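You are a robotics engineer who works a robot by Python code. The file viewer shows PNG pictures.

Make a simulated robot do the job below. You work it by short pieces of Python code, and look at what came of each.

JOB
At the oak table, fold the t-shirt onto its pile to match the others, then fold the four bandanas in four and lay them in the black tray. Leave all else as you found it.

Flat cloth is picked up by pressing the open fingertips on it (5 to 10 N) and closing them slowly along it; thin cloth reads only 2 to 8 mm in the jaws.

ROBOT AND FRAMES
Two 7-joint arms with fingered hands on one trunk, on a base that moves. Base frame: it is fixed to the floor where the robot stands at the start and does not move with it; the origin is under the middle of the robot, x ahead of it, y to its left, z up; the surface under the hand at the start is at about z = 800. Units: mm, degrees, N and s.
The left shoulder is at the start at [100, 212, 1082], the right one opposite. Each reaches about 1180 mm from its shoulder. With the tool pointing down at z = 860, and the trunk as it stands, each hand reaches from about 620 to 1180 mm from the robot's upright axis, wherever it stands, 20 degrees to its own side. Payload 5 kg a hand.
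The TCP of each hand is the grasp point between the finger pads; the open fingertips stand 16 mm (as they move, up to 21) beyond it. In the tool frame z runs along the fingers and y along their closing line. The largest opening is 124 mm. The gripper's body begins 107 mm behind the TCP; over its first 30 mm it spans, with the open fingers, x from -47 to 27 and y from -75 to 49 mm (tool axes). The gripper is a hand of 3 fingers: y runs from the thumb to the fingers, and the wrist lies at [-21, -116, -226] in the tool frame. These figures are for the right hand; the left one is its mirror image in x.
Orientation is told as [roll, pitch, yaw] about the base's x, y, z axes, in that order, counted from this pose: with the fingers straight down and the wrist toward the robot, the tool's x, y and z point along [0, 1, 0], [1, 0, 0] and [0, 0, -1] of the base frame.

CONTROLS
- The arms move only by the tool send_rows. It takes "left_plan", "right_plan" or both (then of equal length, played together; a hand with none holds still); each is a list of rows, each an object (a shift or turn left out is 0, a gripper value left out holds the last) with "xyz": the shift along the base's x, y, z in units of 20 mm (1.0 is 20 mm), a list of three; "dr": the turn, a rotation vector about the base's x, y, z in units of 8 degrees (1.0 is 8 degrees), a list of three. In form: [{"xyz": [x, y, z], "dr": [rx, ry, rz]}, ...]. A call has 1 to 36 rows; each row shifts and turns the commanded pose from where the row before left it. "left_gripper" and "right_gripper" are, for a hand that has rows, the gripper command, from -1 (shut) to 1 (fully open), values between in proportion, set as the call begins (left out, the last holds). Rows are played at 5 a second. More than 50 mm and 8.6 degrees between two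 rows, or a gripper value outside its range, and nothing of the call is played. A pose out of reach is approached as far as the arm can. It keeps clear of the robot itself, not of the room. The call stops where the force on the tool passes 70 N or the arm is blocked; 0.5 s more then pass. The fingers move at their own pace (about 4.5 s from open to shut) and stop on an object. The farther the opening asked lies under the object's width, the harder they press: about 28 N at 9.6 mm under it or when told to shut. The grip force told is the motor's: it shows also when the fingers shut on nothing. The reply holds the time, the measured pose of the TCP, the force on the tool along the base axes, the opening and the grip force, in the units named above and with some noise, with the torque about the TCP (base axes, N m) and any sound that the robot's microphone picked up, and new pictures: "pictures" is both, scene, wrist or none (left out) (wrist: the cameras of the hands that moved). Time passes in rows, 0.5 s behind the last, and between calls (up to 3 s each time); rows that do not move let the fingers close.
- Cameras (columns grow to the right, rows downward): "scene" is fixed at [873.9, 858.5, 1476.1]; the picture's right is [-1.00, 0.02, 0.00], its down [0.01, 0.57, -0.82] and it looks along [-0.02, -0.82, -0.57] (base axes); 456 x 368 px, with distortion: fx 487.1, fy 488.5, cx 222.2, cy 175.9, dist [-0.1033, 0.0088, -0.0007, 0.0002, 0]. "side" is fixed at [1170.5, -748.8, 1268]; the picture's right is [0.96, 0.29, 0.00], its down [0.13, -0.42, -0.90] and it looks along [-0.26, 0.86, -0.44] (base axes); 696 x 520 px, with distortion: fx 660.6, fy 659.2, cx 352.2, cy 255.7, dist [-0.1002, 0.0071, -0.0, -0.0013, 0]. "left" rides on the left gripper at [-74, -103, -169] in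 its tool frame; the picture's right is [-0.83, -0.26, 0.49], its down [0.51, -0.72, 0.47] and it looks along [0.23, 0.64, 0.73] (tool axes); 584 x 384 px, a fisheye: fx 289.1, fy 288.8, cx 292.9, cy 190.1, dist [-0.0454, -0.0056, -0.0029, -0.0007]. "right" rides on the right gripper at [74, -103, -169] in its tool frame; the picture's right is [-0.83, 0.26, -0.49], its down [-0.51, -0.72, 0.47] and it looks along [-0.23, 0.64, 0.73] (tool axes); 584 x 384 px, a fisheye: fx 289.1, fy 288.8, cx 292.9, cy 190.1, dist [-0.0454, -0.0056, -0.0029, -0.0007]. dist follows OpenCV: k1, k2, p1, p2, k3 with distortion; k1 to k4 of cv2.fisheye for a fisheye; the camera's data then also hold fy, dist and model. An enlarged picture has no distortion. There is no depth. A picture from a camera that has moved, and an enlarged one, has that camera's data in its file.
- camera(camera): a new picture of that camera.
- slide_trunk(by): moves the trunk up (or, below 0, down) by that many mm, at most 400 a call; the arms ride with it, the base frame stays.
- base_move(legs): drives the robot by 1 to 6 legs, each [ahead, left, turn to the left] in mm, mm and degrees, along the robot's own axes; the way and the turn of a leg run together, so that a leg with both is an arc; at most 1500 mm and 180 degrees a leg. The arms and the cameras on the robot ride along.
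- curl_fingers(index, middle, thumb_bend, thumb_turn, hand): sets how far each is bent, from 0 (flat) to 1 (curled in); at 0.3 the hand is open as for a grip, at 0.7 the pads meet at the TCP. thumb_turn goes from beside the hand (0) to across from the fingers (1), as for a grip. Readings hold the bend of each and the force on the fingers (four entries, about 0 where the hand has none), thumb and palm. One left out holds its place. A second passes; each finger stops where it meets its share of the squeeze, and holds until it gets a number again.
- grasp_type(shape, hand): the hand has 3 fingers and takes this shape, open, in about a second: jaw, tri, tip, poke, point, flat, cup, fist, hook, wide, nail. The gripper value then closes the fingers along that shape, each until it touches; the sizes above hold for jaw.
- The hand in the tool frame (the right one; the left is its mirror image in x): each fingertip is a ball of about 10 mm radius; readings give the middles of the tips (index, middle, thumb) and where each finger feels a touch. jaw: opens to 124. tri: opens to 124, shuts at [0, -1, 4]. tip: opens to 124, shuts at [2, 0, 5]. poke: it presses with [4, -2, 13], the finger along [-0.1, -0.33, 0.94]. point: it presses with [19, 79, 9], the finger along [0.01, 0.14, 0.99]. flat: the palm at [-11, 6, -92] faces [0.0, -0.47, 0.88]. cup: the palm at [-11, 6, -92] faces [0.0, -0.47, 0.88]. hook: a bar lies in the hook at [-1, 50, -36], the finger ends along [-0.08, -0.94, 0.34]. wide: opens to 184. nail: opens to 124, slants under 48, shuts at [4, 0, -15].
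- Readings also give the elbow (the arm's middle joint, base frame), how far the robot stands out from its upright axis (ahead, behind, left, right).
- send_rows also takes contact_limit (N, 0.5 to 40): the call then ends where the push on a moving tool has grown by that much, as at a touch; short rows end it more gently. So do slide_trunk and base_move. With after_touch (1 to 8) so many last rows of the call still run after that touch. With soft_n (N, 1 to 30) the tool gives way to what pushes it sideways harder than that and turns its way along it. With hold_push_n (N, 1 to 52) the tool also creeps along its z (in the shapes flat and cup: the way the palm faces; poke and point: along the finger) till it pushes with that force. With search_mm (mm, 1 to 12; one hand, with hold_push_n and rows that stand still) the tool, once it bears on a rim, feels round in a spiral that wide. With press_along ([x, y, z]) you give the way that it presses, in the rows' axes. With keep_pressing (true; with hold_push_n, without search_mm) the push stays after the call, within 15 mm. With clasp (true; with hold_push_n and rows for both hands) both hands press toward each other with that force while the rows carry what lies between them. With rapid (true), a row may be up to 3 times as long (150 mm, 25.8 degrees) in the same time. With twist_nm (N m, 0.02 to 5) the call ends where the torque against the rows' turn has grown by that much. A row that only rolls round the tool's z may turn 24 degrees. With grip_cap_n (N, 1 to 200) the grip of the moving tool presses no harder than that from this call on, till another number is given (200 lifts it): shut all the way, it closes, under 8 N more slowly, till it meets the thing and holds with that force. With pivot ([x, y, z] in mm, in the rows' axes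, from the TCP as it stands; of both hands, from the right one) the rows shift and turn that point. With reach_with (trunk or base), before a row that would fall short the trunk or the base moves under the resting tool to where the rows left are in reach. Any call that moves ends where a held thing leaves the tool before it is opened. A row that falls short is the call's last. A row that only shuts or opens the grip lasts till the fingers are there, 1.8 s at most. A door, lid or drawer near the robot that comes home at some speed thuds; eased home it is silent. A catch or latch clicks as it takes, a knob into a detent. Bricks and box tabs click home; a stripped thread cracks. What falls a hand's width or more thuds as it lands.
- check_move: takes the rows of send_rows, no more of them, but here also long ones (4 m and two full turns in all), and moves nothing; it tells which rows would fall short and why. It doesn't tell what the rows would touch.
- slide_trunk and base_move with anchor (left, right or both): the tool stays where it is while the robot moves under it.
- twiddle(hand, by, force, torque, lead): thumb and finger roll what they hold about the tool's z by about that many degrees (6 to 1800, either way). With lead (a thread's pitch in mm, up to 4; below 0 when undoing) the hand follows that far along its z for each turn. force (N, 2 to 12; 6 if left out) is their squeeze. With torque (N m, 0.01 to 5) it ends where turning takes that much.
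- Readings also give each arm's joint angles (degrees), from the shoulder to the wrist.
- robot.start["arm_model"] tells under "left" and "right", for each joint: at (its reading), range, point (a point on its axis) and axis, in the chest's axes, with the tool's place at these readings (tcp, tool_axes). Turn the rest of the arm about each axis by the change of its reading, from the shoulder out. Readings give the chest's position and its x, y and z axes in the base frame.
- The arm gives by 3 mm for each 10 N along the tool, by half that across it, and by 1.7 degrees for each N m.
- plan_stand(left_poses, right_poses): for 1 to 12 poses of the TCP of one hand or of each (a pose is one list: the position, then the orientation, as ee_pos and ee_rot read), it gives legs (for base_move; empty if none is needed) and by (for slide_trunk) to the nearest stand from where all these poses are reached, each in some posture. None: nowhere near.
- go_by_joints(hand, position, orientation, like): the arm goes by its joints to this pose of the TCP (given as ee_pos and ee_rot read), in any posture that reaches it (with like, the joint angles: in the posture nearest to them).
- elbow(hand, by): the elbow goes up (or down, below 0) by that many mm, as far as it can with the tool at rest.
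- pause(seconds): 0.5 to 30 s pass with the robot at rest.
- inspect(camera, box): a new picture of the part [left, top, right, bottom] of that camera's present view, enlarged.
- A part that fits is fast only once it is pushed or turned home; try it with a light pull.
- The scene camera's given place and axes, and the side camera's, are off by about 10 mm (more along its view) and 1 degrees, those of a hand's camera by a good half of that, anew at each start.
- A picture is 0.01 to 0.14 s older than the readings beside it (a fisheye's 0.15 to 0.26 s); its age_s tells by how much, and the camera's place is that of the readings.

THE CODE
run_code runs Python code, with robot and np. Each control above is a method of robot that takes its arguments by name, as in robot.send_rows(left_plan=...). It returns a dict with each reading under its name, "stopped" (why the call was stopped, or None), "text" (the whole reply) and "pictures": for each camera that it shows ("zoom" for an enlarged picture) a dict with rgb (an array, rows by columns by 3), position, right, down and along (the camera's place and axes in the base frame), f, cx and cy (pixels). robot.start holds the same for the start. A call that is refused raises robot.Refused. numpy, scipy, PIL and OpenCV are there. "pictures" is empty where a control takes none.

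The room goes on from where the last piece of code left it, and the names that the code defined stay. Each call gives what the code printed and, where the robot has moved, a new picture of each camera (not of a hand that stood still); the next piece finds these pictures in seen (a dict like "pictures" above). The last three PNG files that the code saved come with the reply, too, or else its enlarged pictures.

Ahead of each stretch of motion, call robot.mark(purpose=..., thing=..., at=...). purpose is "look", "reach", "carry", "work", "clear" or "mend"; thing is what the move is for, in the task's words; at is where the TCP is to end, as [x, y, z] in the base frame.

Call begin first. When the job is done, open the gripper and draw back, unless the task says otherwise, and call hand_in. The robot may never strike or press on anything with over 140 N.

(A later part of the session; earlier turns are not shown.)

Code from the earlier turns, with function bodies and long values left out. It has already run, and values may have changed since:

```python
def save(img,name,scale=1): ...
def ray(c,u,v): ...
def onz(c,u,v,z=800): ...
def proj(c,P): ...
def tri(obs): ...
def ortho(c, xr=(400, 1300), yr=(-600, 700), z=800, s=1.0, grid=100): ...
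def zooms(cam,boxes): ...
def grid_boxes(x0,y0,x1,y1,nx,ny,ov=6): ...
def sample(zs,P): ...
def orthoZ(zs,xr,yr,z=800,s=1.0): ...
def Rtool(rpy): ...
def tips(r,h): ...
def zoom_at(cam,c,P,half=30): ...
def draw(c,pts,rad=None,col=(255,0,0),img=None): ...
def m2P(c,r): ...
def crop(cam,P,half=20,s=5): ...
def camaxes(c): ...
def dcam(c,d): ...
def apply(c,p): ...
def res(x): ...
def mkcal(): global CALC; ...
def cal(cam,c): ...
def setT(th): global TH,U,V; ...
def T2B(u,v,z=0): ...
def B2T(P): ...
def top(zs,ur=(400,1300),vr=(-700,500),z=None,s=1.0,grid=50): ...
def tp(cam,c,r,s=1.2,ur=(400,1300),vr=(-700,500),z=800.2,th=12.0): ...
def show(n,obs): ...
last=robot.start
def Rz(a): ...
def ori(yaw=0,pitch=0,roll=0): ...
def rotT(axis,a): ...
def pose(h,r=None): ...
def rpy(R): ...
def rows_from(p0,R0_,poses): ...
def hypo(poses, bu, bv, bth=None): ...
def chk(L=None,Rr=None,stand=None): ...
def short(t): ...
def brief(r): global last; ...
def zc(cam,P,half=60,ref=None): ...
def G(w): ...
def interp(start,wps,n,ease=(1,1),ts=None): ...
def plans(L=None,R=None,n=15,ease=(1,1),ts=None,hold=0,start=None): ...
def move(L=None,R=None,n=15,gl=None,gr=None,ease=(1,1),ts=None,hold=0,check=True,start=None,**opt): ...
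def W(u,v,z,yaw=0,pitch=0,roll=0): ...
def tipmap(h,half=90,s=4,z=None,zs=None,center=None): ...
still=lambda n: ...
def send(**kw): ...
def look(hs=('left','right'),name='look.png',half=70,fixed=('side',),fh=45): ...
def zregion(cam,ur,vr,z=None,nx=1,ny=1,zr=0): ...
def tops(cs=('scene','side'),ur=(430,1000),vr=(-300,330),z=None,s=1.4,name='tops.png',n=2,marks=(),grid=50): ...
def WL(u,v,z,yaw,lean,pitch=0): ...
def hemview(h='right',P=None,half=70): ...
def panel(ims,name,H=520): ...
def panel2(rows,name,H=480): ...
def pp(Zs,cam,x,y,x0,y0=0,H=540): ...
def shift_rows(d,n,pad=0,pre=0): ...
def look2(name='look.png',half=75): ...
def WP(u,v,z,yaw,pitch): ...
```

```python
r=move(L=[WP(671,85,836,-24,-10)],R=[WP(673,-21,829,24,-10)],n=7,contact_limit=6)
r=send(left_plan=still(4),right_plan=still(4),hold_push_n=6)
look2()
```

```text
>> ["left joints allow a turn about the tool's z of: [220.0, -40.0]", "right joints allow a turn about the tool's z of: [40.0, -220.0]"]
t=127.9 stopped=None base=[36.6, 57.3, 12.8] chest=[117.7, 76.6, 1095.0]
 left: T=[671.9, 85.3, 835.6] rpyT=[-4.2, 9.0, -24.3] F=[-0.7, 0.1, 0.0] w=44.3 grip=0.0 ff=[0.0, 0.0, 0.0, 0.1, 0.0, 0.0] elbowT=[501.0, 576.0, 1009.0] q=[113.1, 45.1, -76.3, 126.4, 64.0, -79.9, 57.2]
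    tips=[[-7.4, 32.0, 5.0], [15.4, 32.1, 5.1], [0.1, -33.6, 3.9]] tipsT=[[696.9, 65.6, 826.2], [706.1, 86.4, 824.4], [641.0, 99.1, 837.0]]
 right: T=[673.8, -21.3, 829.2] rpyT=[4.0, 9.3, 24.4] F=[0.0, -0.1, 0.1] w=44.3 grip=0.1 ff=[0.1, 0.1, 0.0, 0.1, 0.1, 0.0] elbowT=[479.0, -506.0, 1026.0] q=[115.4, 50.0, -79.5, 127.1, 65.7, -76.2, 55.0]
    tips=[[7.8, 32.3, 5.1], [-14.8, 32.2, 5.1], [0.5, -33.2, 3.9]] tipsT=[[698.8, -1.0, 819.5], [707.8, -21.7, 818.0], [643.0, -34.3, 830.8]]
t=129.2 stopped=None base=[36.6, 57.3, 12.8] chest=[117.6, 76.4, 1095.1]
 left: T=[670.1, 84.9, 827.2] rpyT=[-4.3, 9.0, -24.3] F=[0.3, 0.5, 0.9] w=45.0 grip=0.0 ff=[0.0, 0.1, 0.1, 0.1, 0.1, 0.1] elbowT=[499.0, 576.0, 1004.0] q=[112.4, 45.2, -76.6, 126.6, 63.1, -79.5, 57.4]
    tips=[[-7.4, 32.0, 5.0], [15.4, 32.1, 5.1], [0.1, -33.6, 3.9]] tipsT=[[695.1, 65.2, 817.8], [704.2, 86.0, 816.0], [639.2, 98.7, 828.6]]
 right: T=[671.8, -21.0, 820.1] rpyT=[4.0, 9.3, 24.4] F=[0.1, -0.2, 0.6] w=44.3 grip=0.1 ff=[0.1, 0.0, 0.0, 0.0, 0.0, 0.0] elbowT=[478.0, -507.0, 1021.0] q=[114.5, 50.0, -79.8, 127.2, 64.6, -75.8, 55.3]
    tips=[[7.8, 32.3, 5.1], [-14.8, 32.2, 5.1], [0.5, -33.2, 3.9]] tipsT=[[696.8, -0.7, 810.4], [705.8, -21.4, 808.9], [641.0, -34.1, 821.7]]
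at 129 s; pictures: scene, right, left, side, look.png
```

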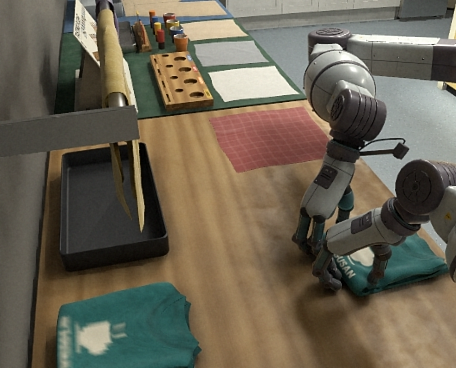

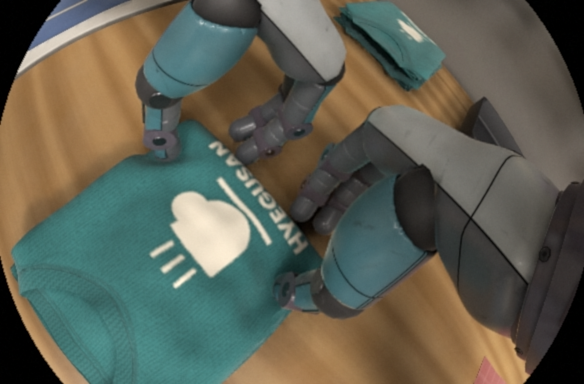

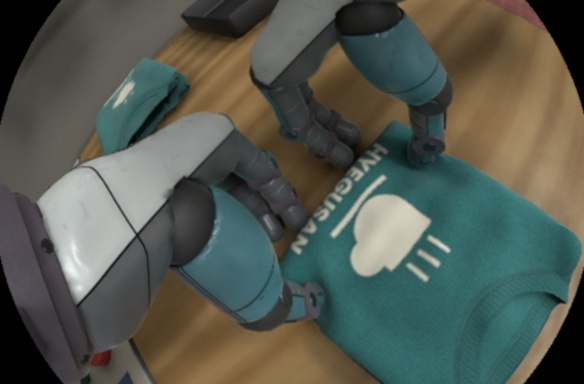

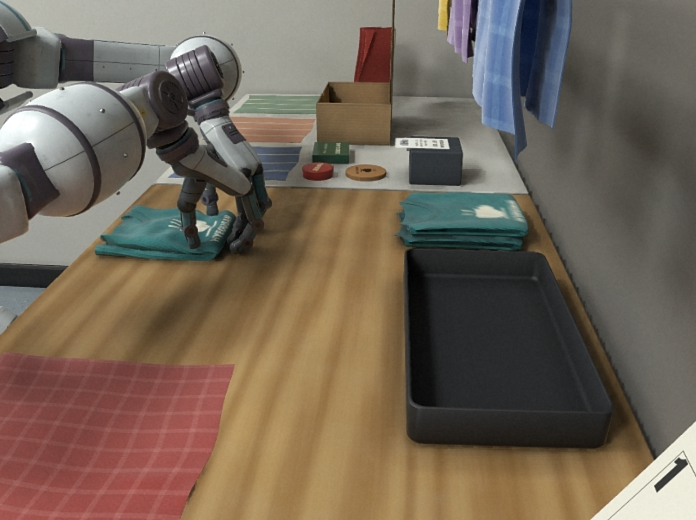

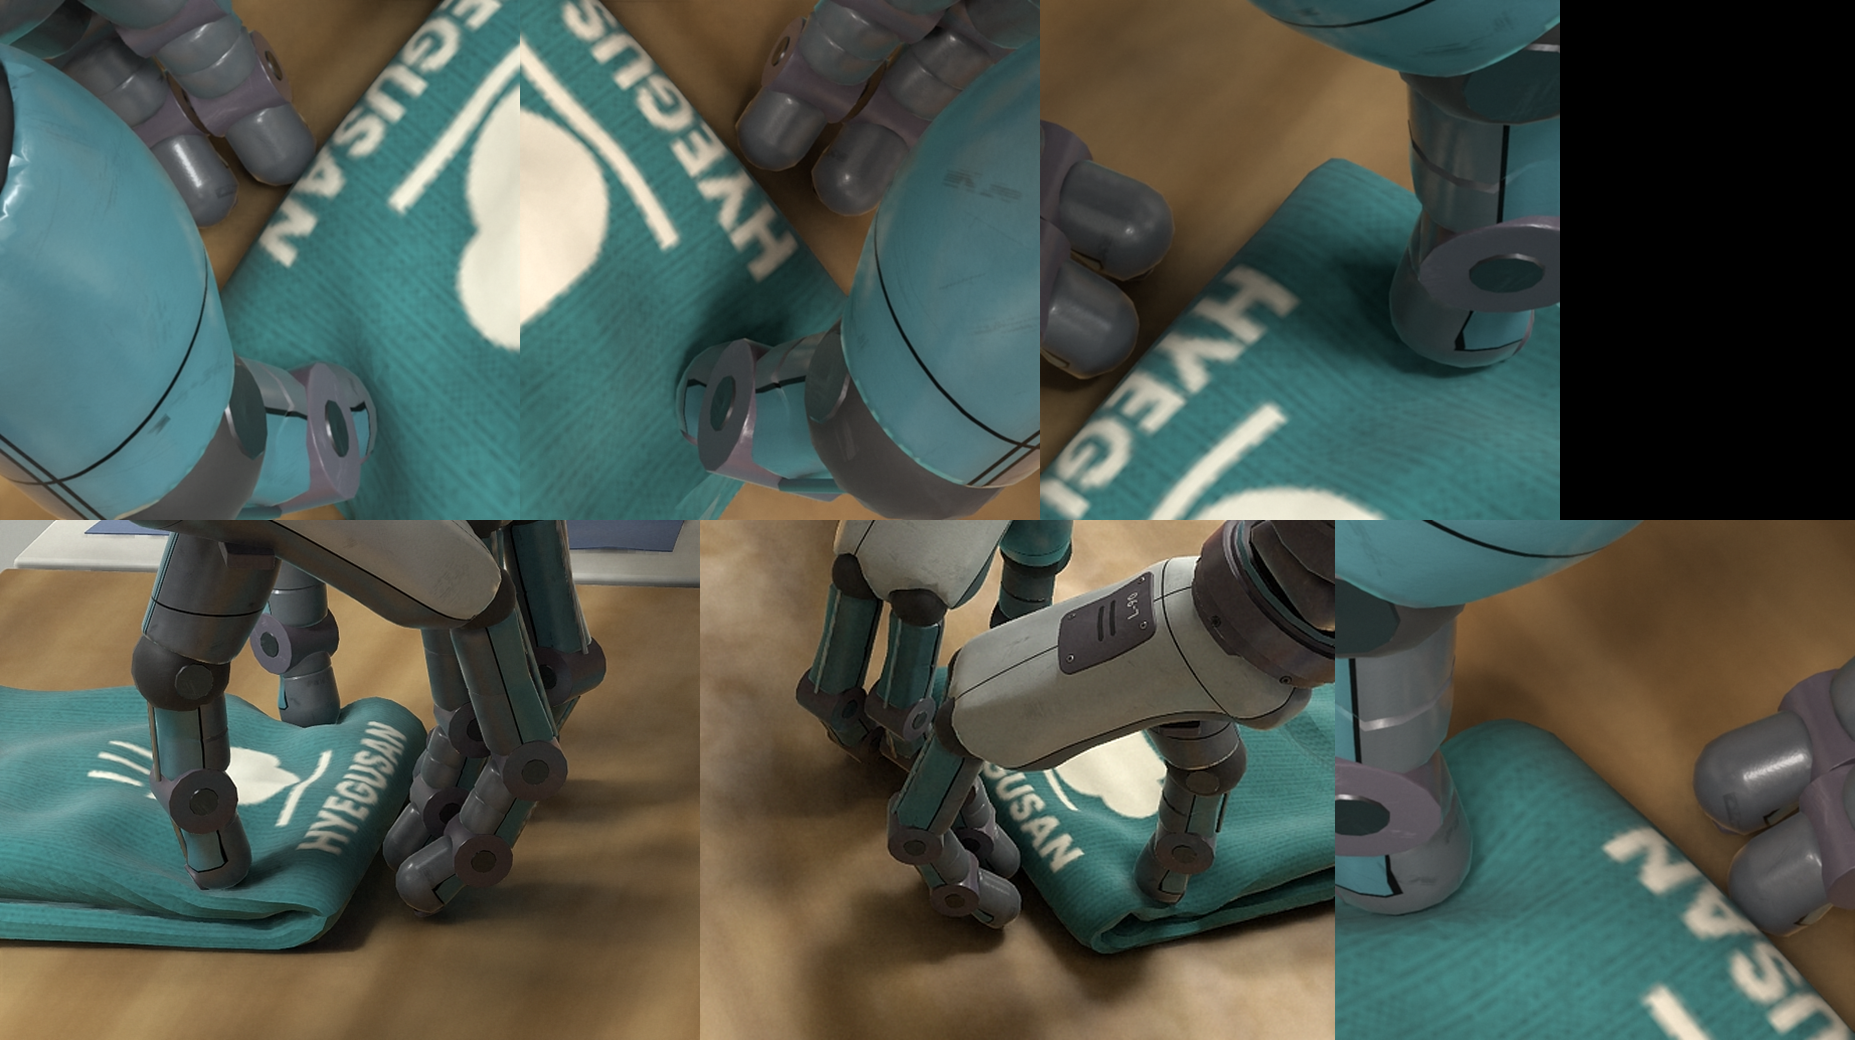

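```python
r=send(left_plan=shift_rows((-13,5,-4.5),7,5),right_plan=shift_rows((-13,-5,-4.5),7,5),left_gripper=-1,right_gripper=-1,hold_push_n=5)
look2()
```

```text
t=132.1 stopped=None base=[36.6, 57.3, 12.8] chest=[116.9, 76.3, 1095.0]
 left: T=[655.8, 89.2, 822.5] rpyT=[-4.3, 9.0, -24.4] F=[0.1, -2.1, 4.7] w=3.1 grip=27.7 ff=[0.0, 0.1, 0.0, 0.0, 0.1, 0.1] elbowT=[492.0, 583.0, 1001.0] q=[111.6, 46.3, -76.6, 128.6, 62.4, -79.6, 58.3]
    tips=[[-8.3, 10.0, 4.2], [14.4, 6.2, 4.9], [-1.4, -14.4, 2.8]] tipsT=[[660.7, 77.5, 817.4], [666.3, 99.8, 815.6], [641.8, 93.7, 822.1]]
 right: T=[657.7, -24.8, 817.0] rpyT=[4.1, 9.3, 24.4] F=[0.2, 1.5, 4.8] w=0.0 grip=28.3 ff=[0.0, 0.0, 0.0, 0.0, 0.0, 0.0] elbowT=[472.0, -513.0, 1019.0] q=[113.9, 51.1, -79.8, 129.2, 64.0, -75.9, 56.2]
    tips=[[8.5, 8.3, 5.1], [-16.3, 6.1, 4.8], [1.0, -13.7, 4.8]] tipsT=[[660.8, -13.7, 811.2], [668.8, -37.3, 810.1], [644.1, -29.5, 814.6]]
at 132 s; pictures: scene, right, left, side, look.png
```

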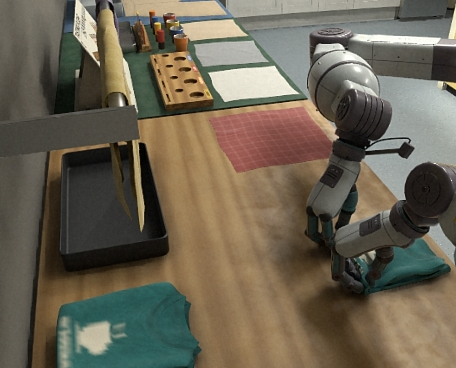

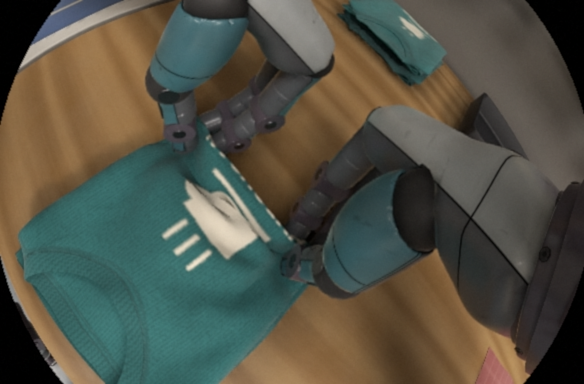

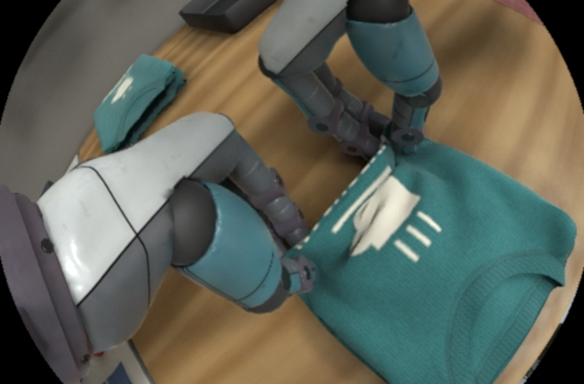

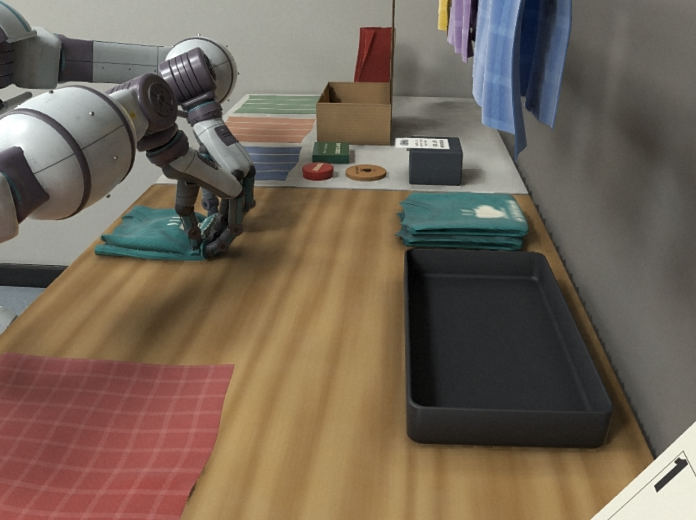

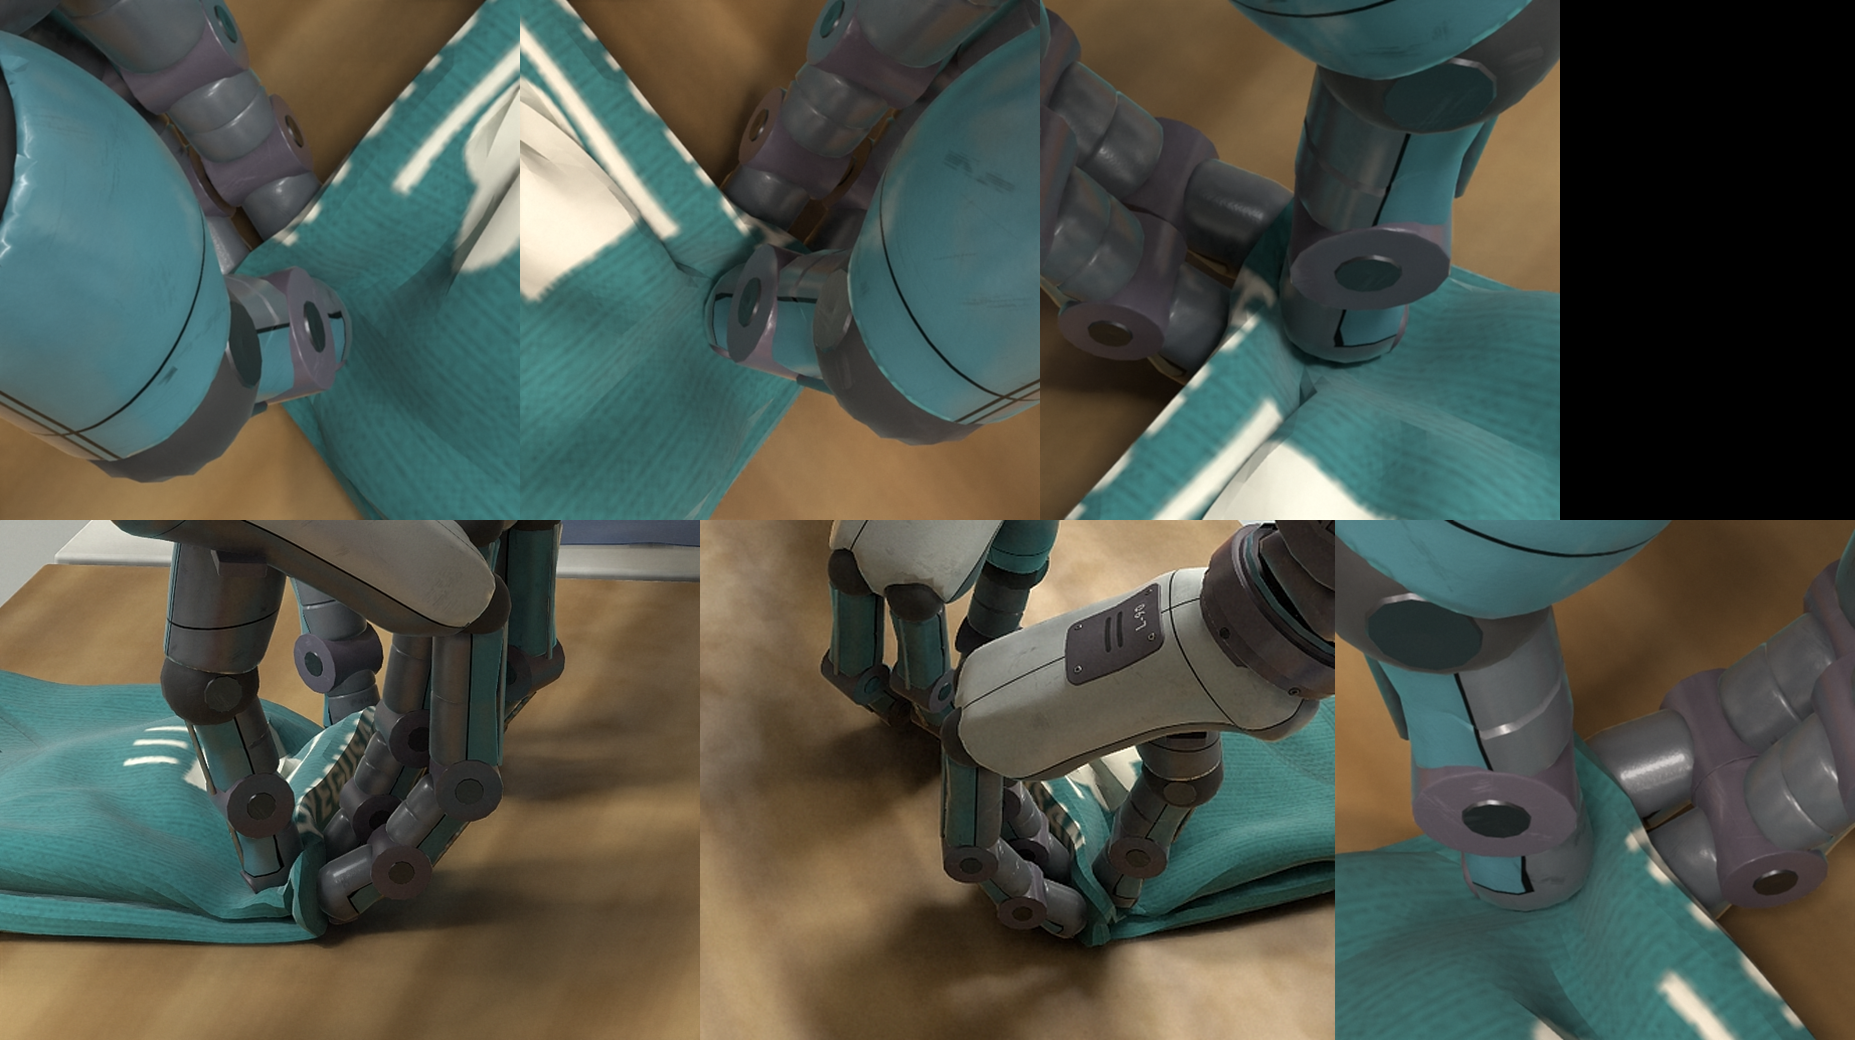

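```python
robot.mark(purpose='carry',thing='t-shirt',at=[float(a) for a in T2B(1165,56,872)])
r=move(L=[WP(672,91,875,-24,-8),WP(745,108,955,-24,-3)],R=[WP(674,-23,869,24,-8),WP(747,-6,949,24,-3)],n=11,ease=(1,0))
if r: panel([zc('side',T2B(680,50,870),130)['rgb'],zc('scene',T2B(680,50,870),110)['rgb']],'p.png',640)
```

```text
>> ["left joints allow a turn about the tool's z of: [210.0, -80.0]", "right joints allow a turn about the tool's z of: [80.0, -210.0]"]
t=134.9 stopped=None base=[36.6, 57.4, 12.8] chest=[117.8, 76.8, 1094.3]
 left: T=[745.0, 109.1, 953.3] rpyT=[-1.3, 2.8, -23.9] F=[0.5, -2.4, -0.2] w=0.0 grip=28.1 ff=[0.1, 0.0, 0.0, 0.0, 0.1, 0.0] elbowT=[510.0, 574.0, 1063.0] q=[121.4, 44.7, -70.7, 119.0, 69.5, -82.1, 48.9]
    tips=[[-11.0, 10.6, 5.3], [15.6, 5.8, 4.9], [-1.8, -14.0, 3.6]] tipsT=[[749.9, 94.8, 947.7], [756.3, 121.1, 947.8], [731.3, 113.2, 950.4]]
 right: T=[747.4, -5.9, 946.3] rpyT=[1.3, 3.0, 24.2] F=[-0.6, 2.1, -0.1] w=0.0 grip=27.9 ff=[0.1, 0.1, 0.0, 0.1, 0.0, 0.0] elbowT=[511.0, -477.0, 1076.0] q=[123.9, 45.1, -74.6, 118.8, 70.0, -79.6, 50.0]
    tips=[[5.6, 8.6, 4.0], [-16.3, 6.1, 4.8], [-0.1, -14.1, 3.4]] tipsT=[[752.8, 2.7, 942.0], [759.4, -18.3, 940.8], [734.4, -11.8, 943.6]]
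at 135 s; pictures: scene, right, left, side, p.png
```

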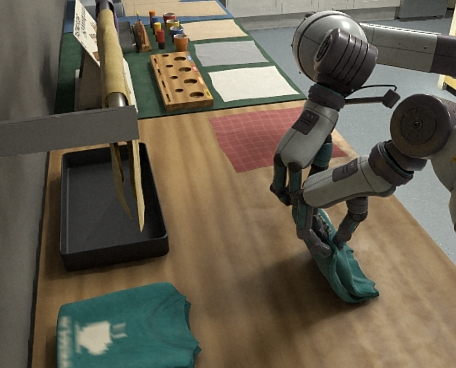

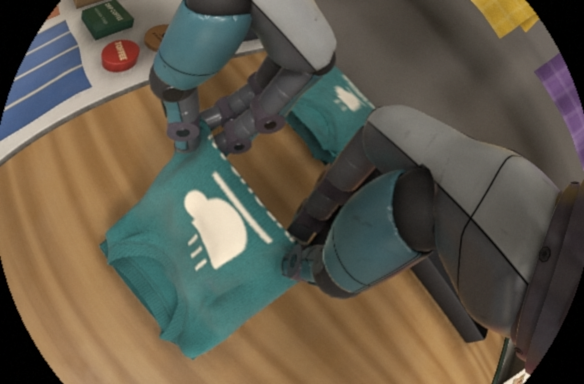

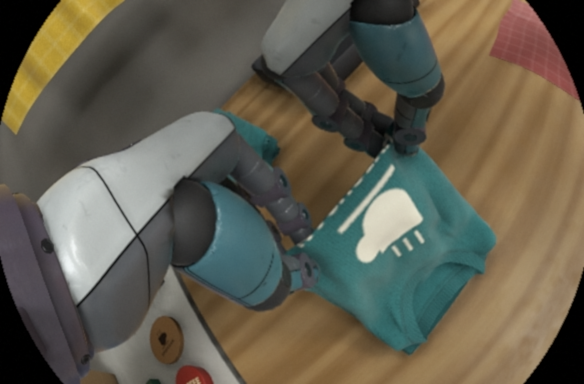

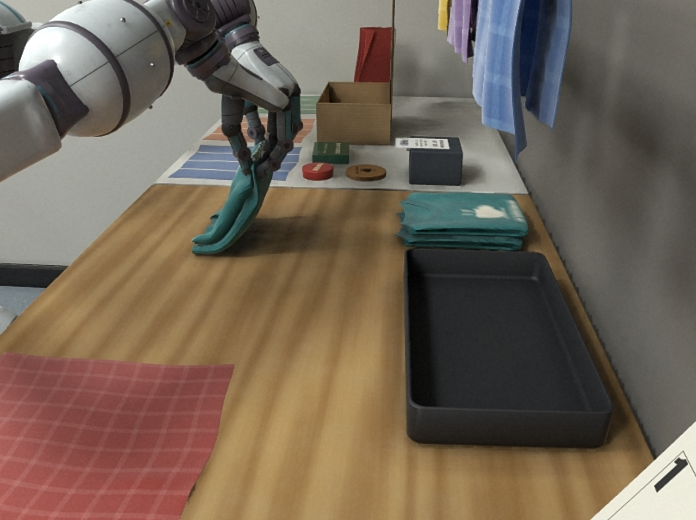

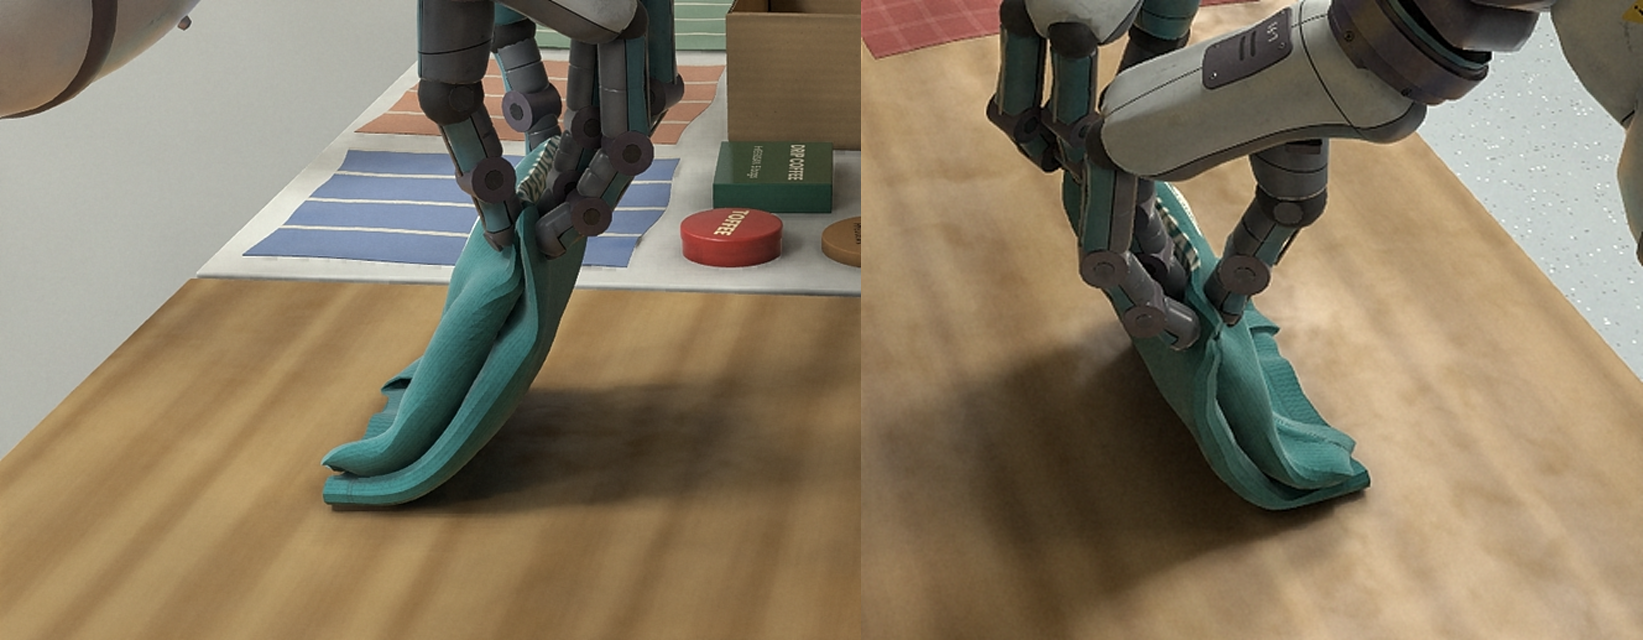

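```python
r=move(L=[WP(850,145,1035,-24,8),WP(965,168,1050,-24,18)],R=[WP(852,33,1029,24,8),WP(967,56,1044,24,18)],n=13,ease=(0,1))
if r: panel([zc('side',T2B(1000,110,960),170)['rgb'],zc('scene',T2B(1000,110,960),130)['rgb']],'p.png',640)
```

```text
>> ["left joints allow a turn about the tool's z of: [180.0, -40.0]", "right joints allow a turn about the tool's z of: [40.0, -180.0]"]
t=138.3 stopped=None base=[36.6, 57.3, 12.8] chest=[117.7, 76.5, 1095.3]
 left: T=[965.6, 168.0, 1049.7] rpyT=[7.5, -16.3, -24.9] F=[-0.5, -1.5, 0.1] w=0.0 grip=28.3 ff=[0.0, 0.0, 0.1, 0.1, 0.1, 0.0] elbowT=[532.0, 547.0, 1080.0] q=[123.9, 40.6, -68.1, 95.1, 58.4, -66.3, 28.5]
    tips=[[-11.0, 10.6, 5.3], [13.6, 5.9, 5.9], [-3.1, -13.1, 3.0]] tipsT=[[972.2, 153.6, 1046.3], [977.7, 178.0, 1047.4], [953.9, 170.4, 1042.8]]
 right: T=[967.8, 55.3, 1044.6] rpyT=[-7.4, -16.7, 25.1] F=[0.0, 1.1, -0.3] w=0.0 grip=28.0 ff=[0.1, 0.0, 0.1, 0.0, 0.0, 0.1] elbowT=[579.0, -374.0, 1107.0] q=[128.2, 30.3, -75.2, 92.4, 53.8, -66.8, 39.1]
    tips=[[5.6, 8.6, 4.0], [-16.3, 6.1, 4.8], [-0.1, -14.1, 3.4]] tipsT=[[974.3, 64.0, 1042.6], [980.9, 42.9, 1043.8], [956.7, 49.5, 1037.3]]
at 138 s; pictures: scene, right, left, side, p.png
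```

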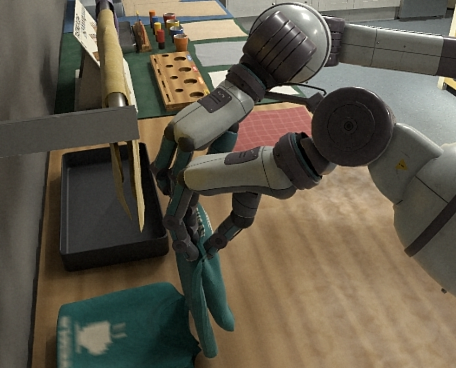

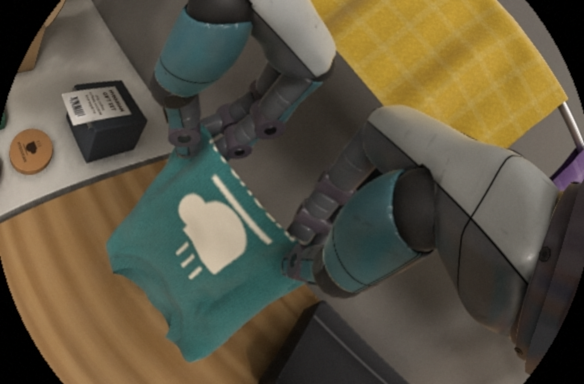

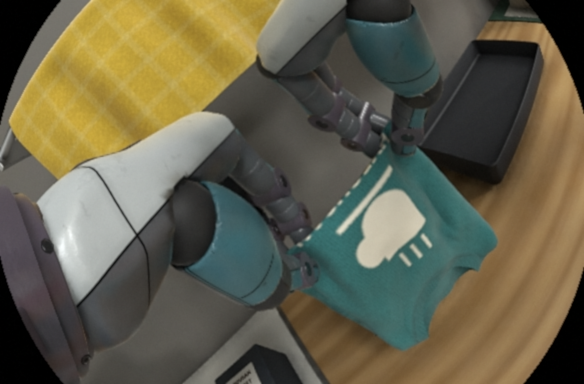

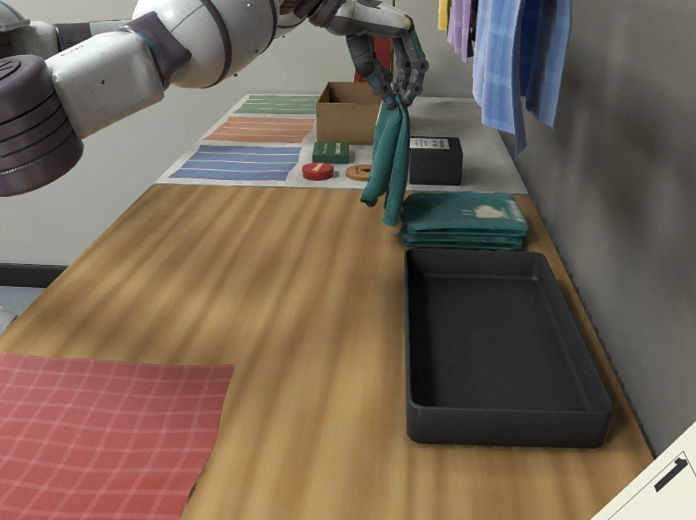

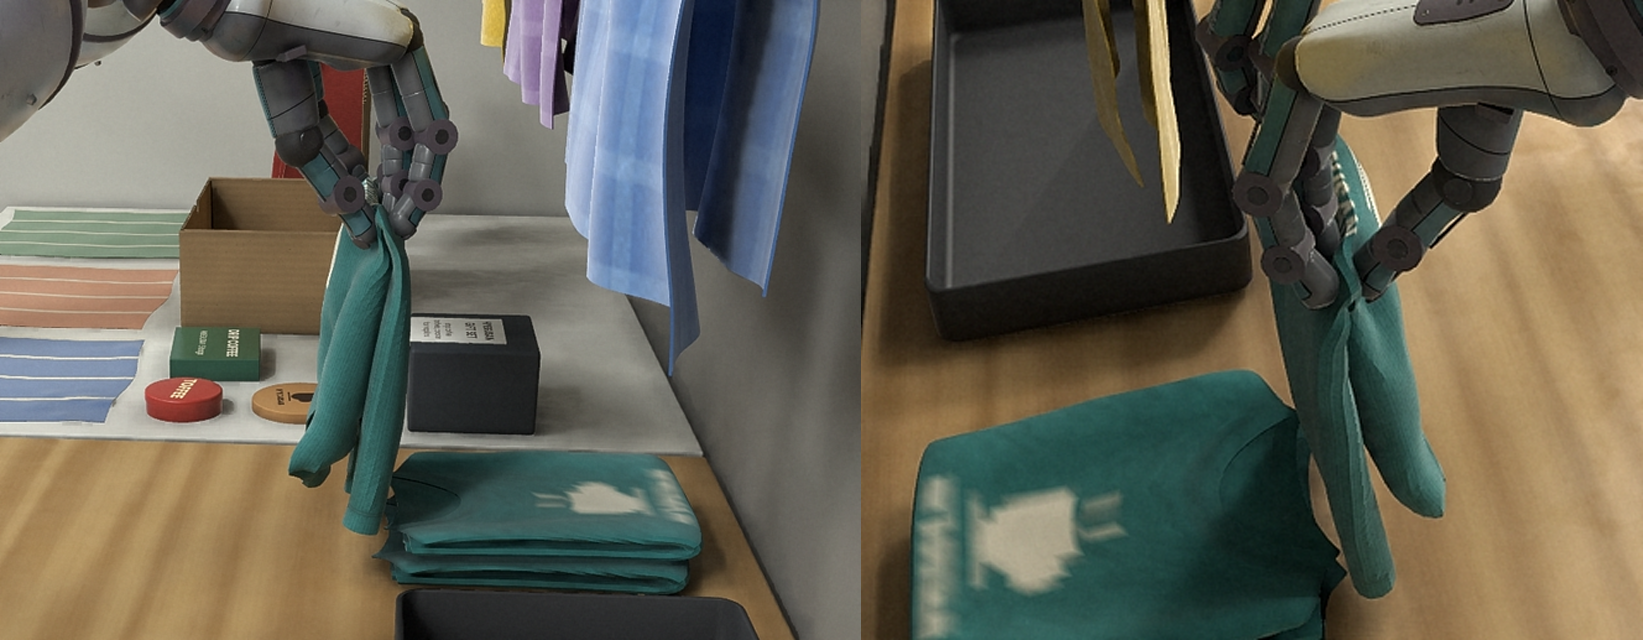

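```python
r=move(L=[WP(995,168,1025,-24,18),WP(1070,168,962,-24,18),WP(1130,168,905,-24,16)],R=[WP(997,56,1019,24,18),WP(1072,56,956,24,18),WP(1132,56,899,24,16)],n=16,ease=(1,0))
if r:
    tops(cs=('scene','side','left','right'),ur=(900,1260),vr=(-50,280),s=2,z=850,n=1)
    panel([zc('side',T2B(1080,110,880),110)['rgb'],zc('scene',T2B(1080,110,880),100)['rgb']],'p.png',640)
```

```text
>> ["left joints allow a turn about the tool's z of: [50.0, -40.0]", "right joints allow a turn about the tool's z of: [40.0, -50.0]"]
t=143.0 stopped=None base=[36.5, 57.3, 12.8] chest=[117.0, 76.0, 1095.2]
 left: T=[1130.2, 168.0, 906.4] rpyT=[7.1, -14.7, -25.3] F=[-0.4, -1.2, 0.1] w=0.0 grip=27.8 ff=[0.0, 0.0, 0.1, 0.0, 0.0, 0.0] elbowT=[588.0, 442.0, 1033.0] q=[118.3, 26.2, -71.7, 61.4, 61.2, -49.1, 10.5]
    tips=[[-11.0, 10.6, 5.3], [13.6, 5.9, 5.9], [-3.1, -13.1, 3.0]] tipsT=[[1136.6, 153.6, 902.7], [1142.4, 178.0, 903.9], [1118.4, 170.6, 899.8]]
 right: T=[1130.8, 56.3, 899.6] rpyT=[-6.7, -14.7, 24.7] F=[-0.2, 0.8, 0.2] w=0.0 grip=28.0 ff=[0.1, 0.0, 0.0, 0.0, 0.0, 0.0] elbowT=[615.0, -265.0, 1046.0] q=[120.7, 16.6, -77.3, 57.6, 56.4, -48.9, 21.5]
    tips=[[5.6, 8.6, 4.0], [-16.3, 6.1, 4.8], [-0.1, -14.1, 3.4]] tipsT=[[1137.3, 64.9, 897.3], [1143.8, 43.8, 898.4], [1119.4, 50.5, 892.8]]
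at 143 s; pictures: scene, right, left, side, tops.png, p.png
```

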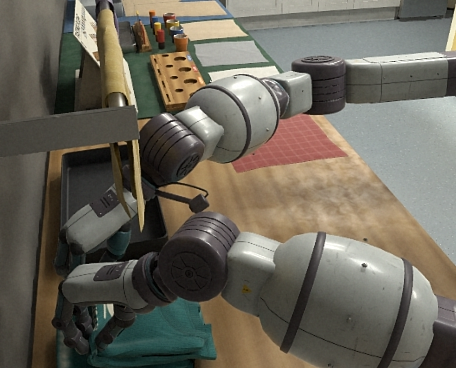

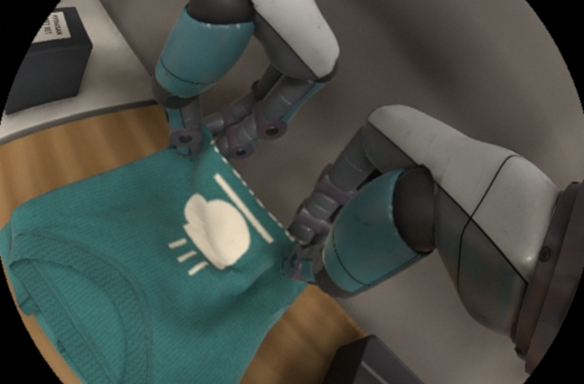

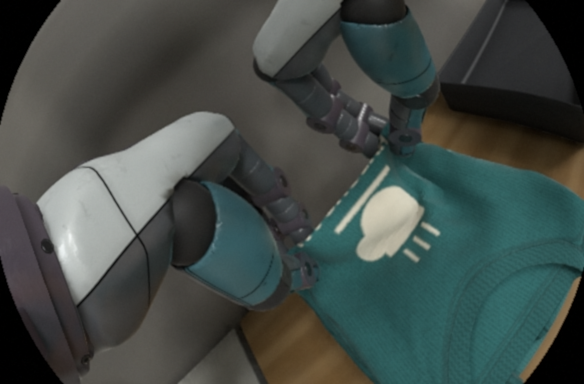

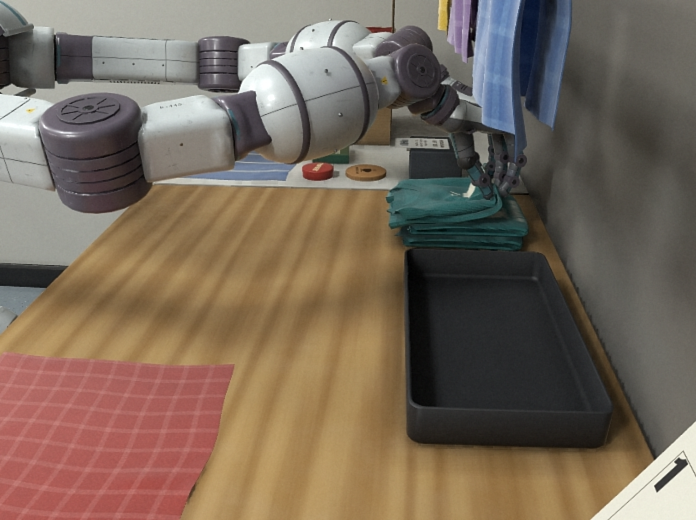

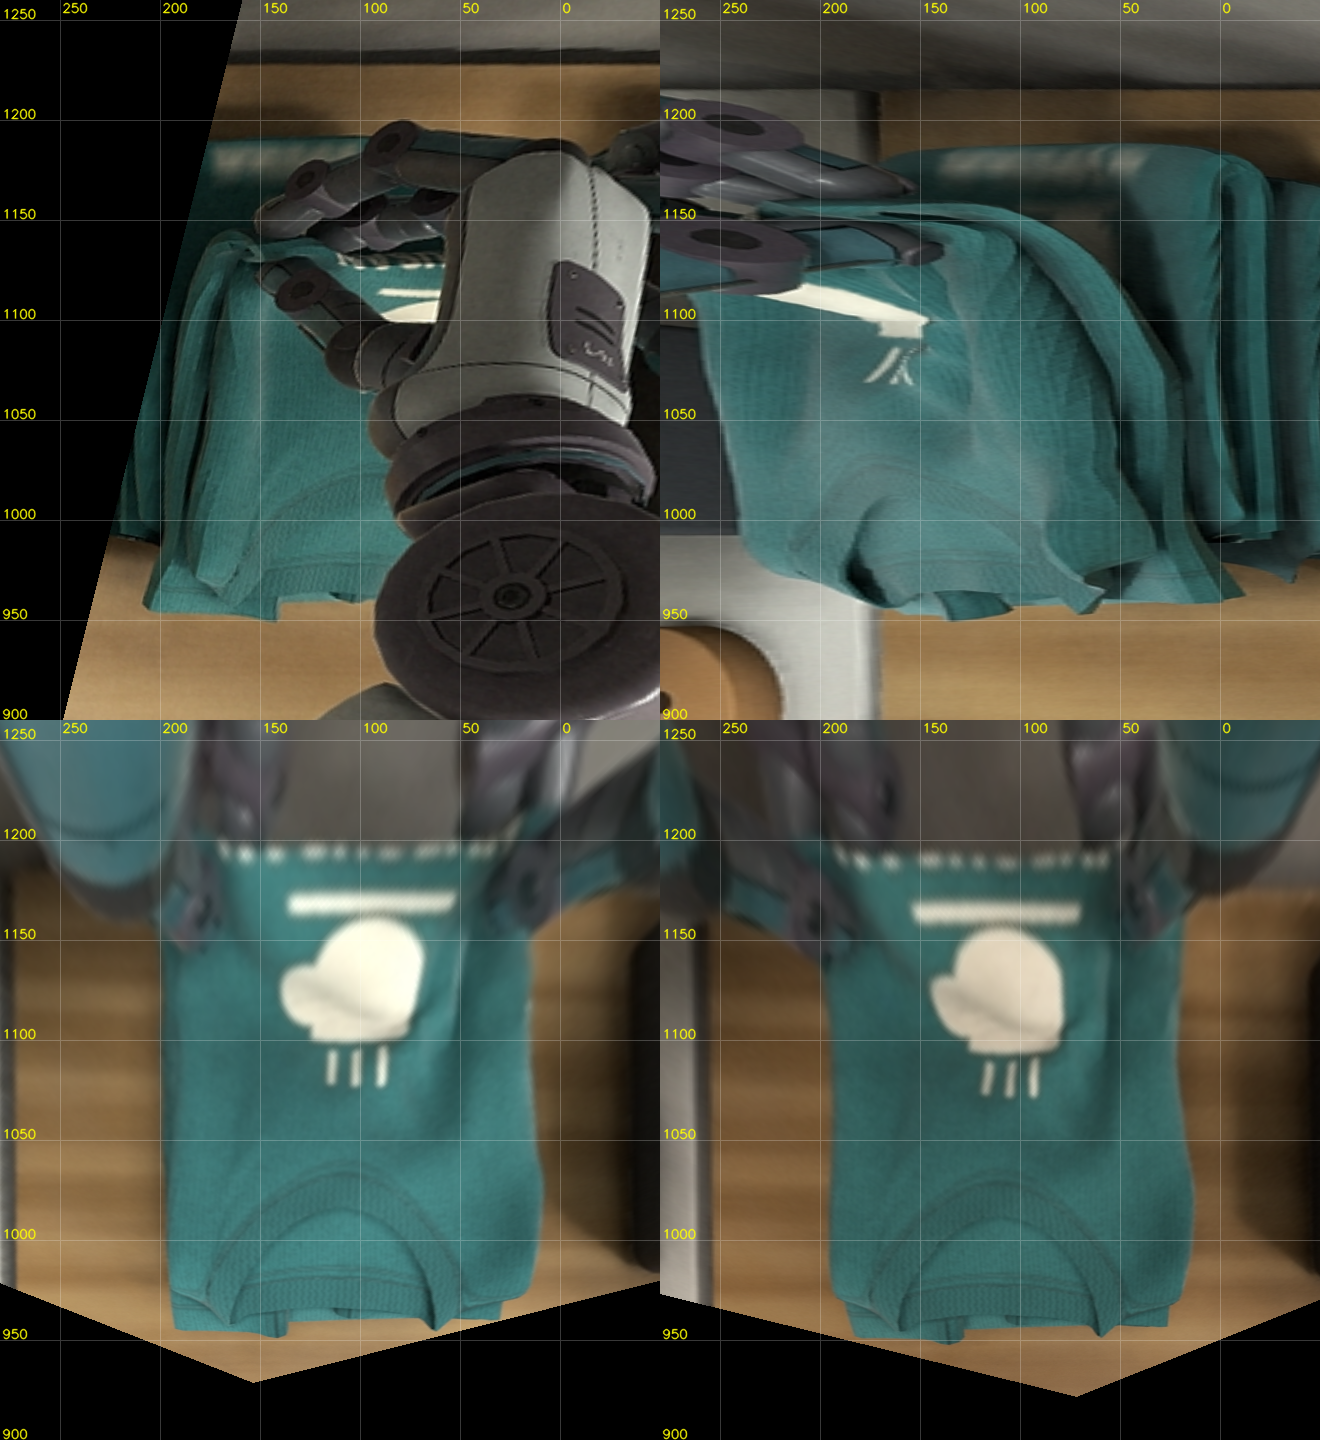

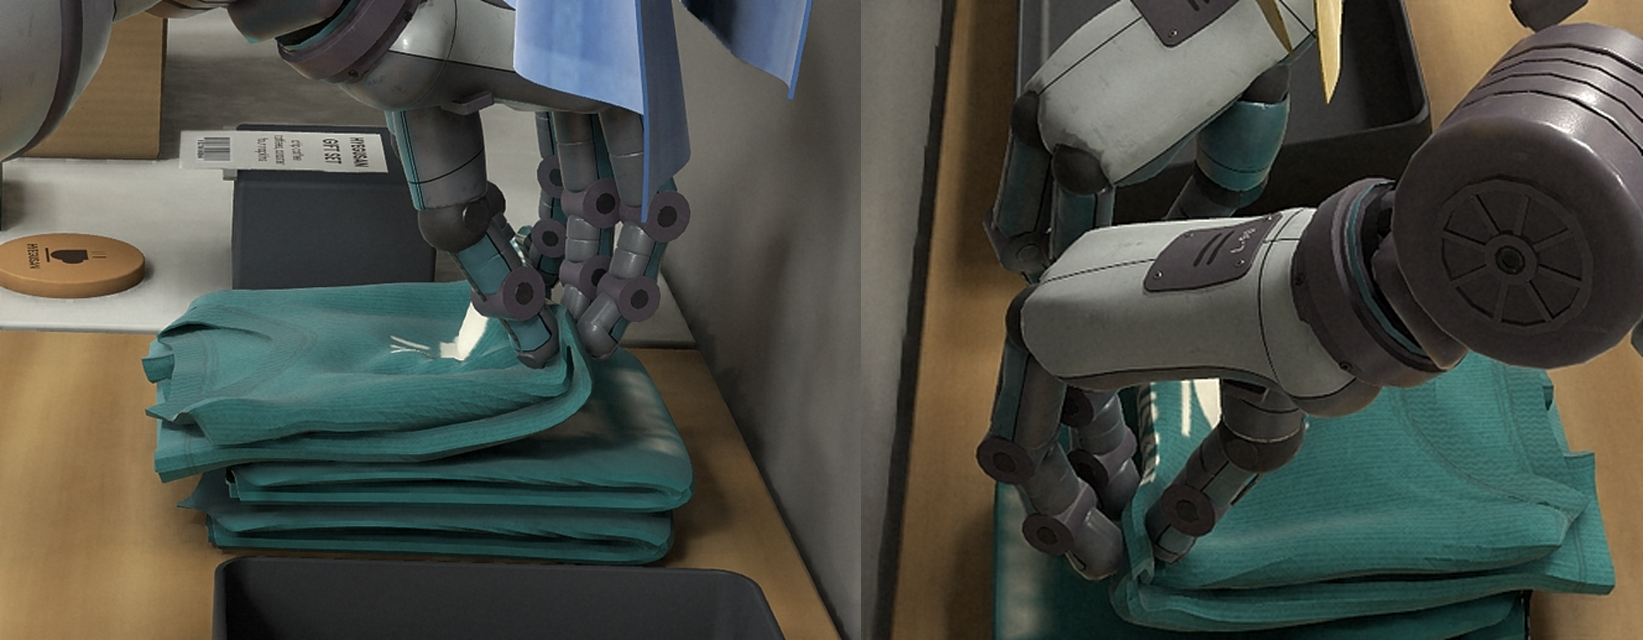

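```python
r=move(L=[WP(1163,172,880,-24,14)],R=[WP(1164,60,874,24,14)],n=7,ease=(0,1))
if r:
    tops(cs=('scene','side','left','right'),ur=(900,1260),vr=(-50,280),s=2,z=850,n=1)
    panel([zc('side',T2B(1100,110,880),110)['rgb'],zc('scene',T2B(1100,110,880),100)['rgb']],'p.png',640)
```

```text
>> ["left joints allow a turn about the tool's z of: [30.0, -40.0]", "right joints allow a turn about the tool's z of: [40.0, -30.0]"]
t=145.0 stopped=None base=[36.6, 57.3, 12.8] chest=[117.4, 76.1, 1095.2]
 left: T=[1162.2, 172.0, 879.0] rpyT=[5.7, -12.8, -24.5] F=[-0.7, -1.7, 0.8] w=0.0 grip=28.3 ff=[0.0, 0.0, 0.0, 0.0, 0.0, 0.0] elbowT=[603.0, 398.0, 1029.0] q=[117.9, 20.7, -70.3, 49.1, 65.6, -47.7, 2.4]
    tips=[[-11.0, 10.6, 5.3], [13.6, 5.9, 5.9], [-3.1, -13.1, 3.0]] tipsT=[[1168.6, 157.6, 875.1], [1174.2, 182.0, 875.9], [1150.1, 174.4, 872.9]]
 right: T=[1164.6, 59.6, 873.6] rpyT=[-5.8, -13.0, 24.7] F=[-0.8, 0.8, 0.3] w=0.0 grip=28.2 ff=[0.0, 0.0, 0.0, 0.1, 0.0, 0.1] elbowT=[624.0, -214.0, 1041.0] q=[120.1, 10.3, -75.5, 43.7, 61.6, -46.1, 11.5]
    tips=[[5.6, 8.6, 4.0], [-16.3, 6.1, 4.8], [-0.1, -14.1, 3.4]] tipsT=[[1171.0, 68.2, 871.1], [1177.6, 47.2, 871.9], [1153.0, 53.8, 867.1]]
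at 145 s; pictures: scene, right, left, side, tops.png, p.png
```

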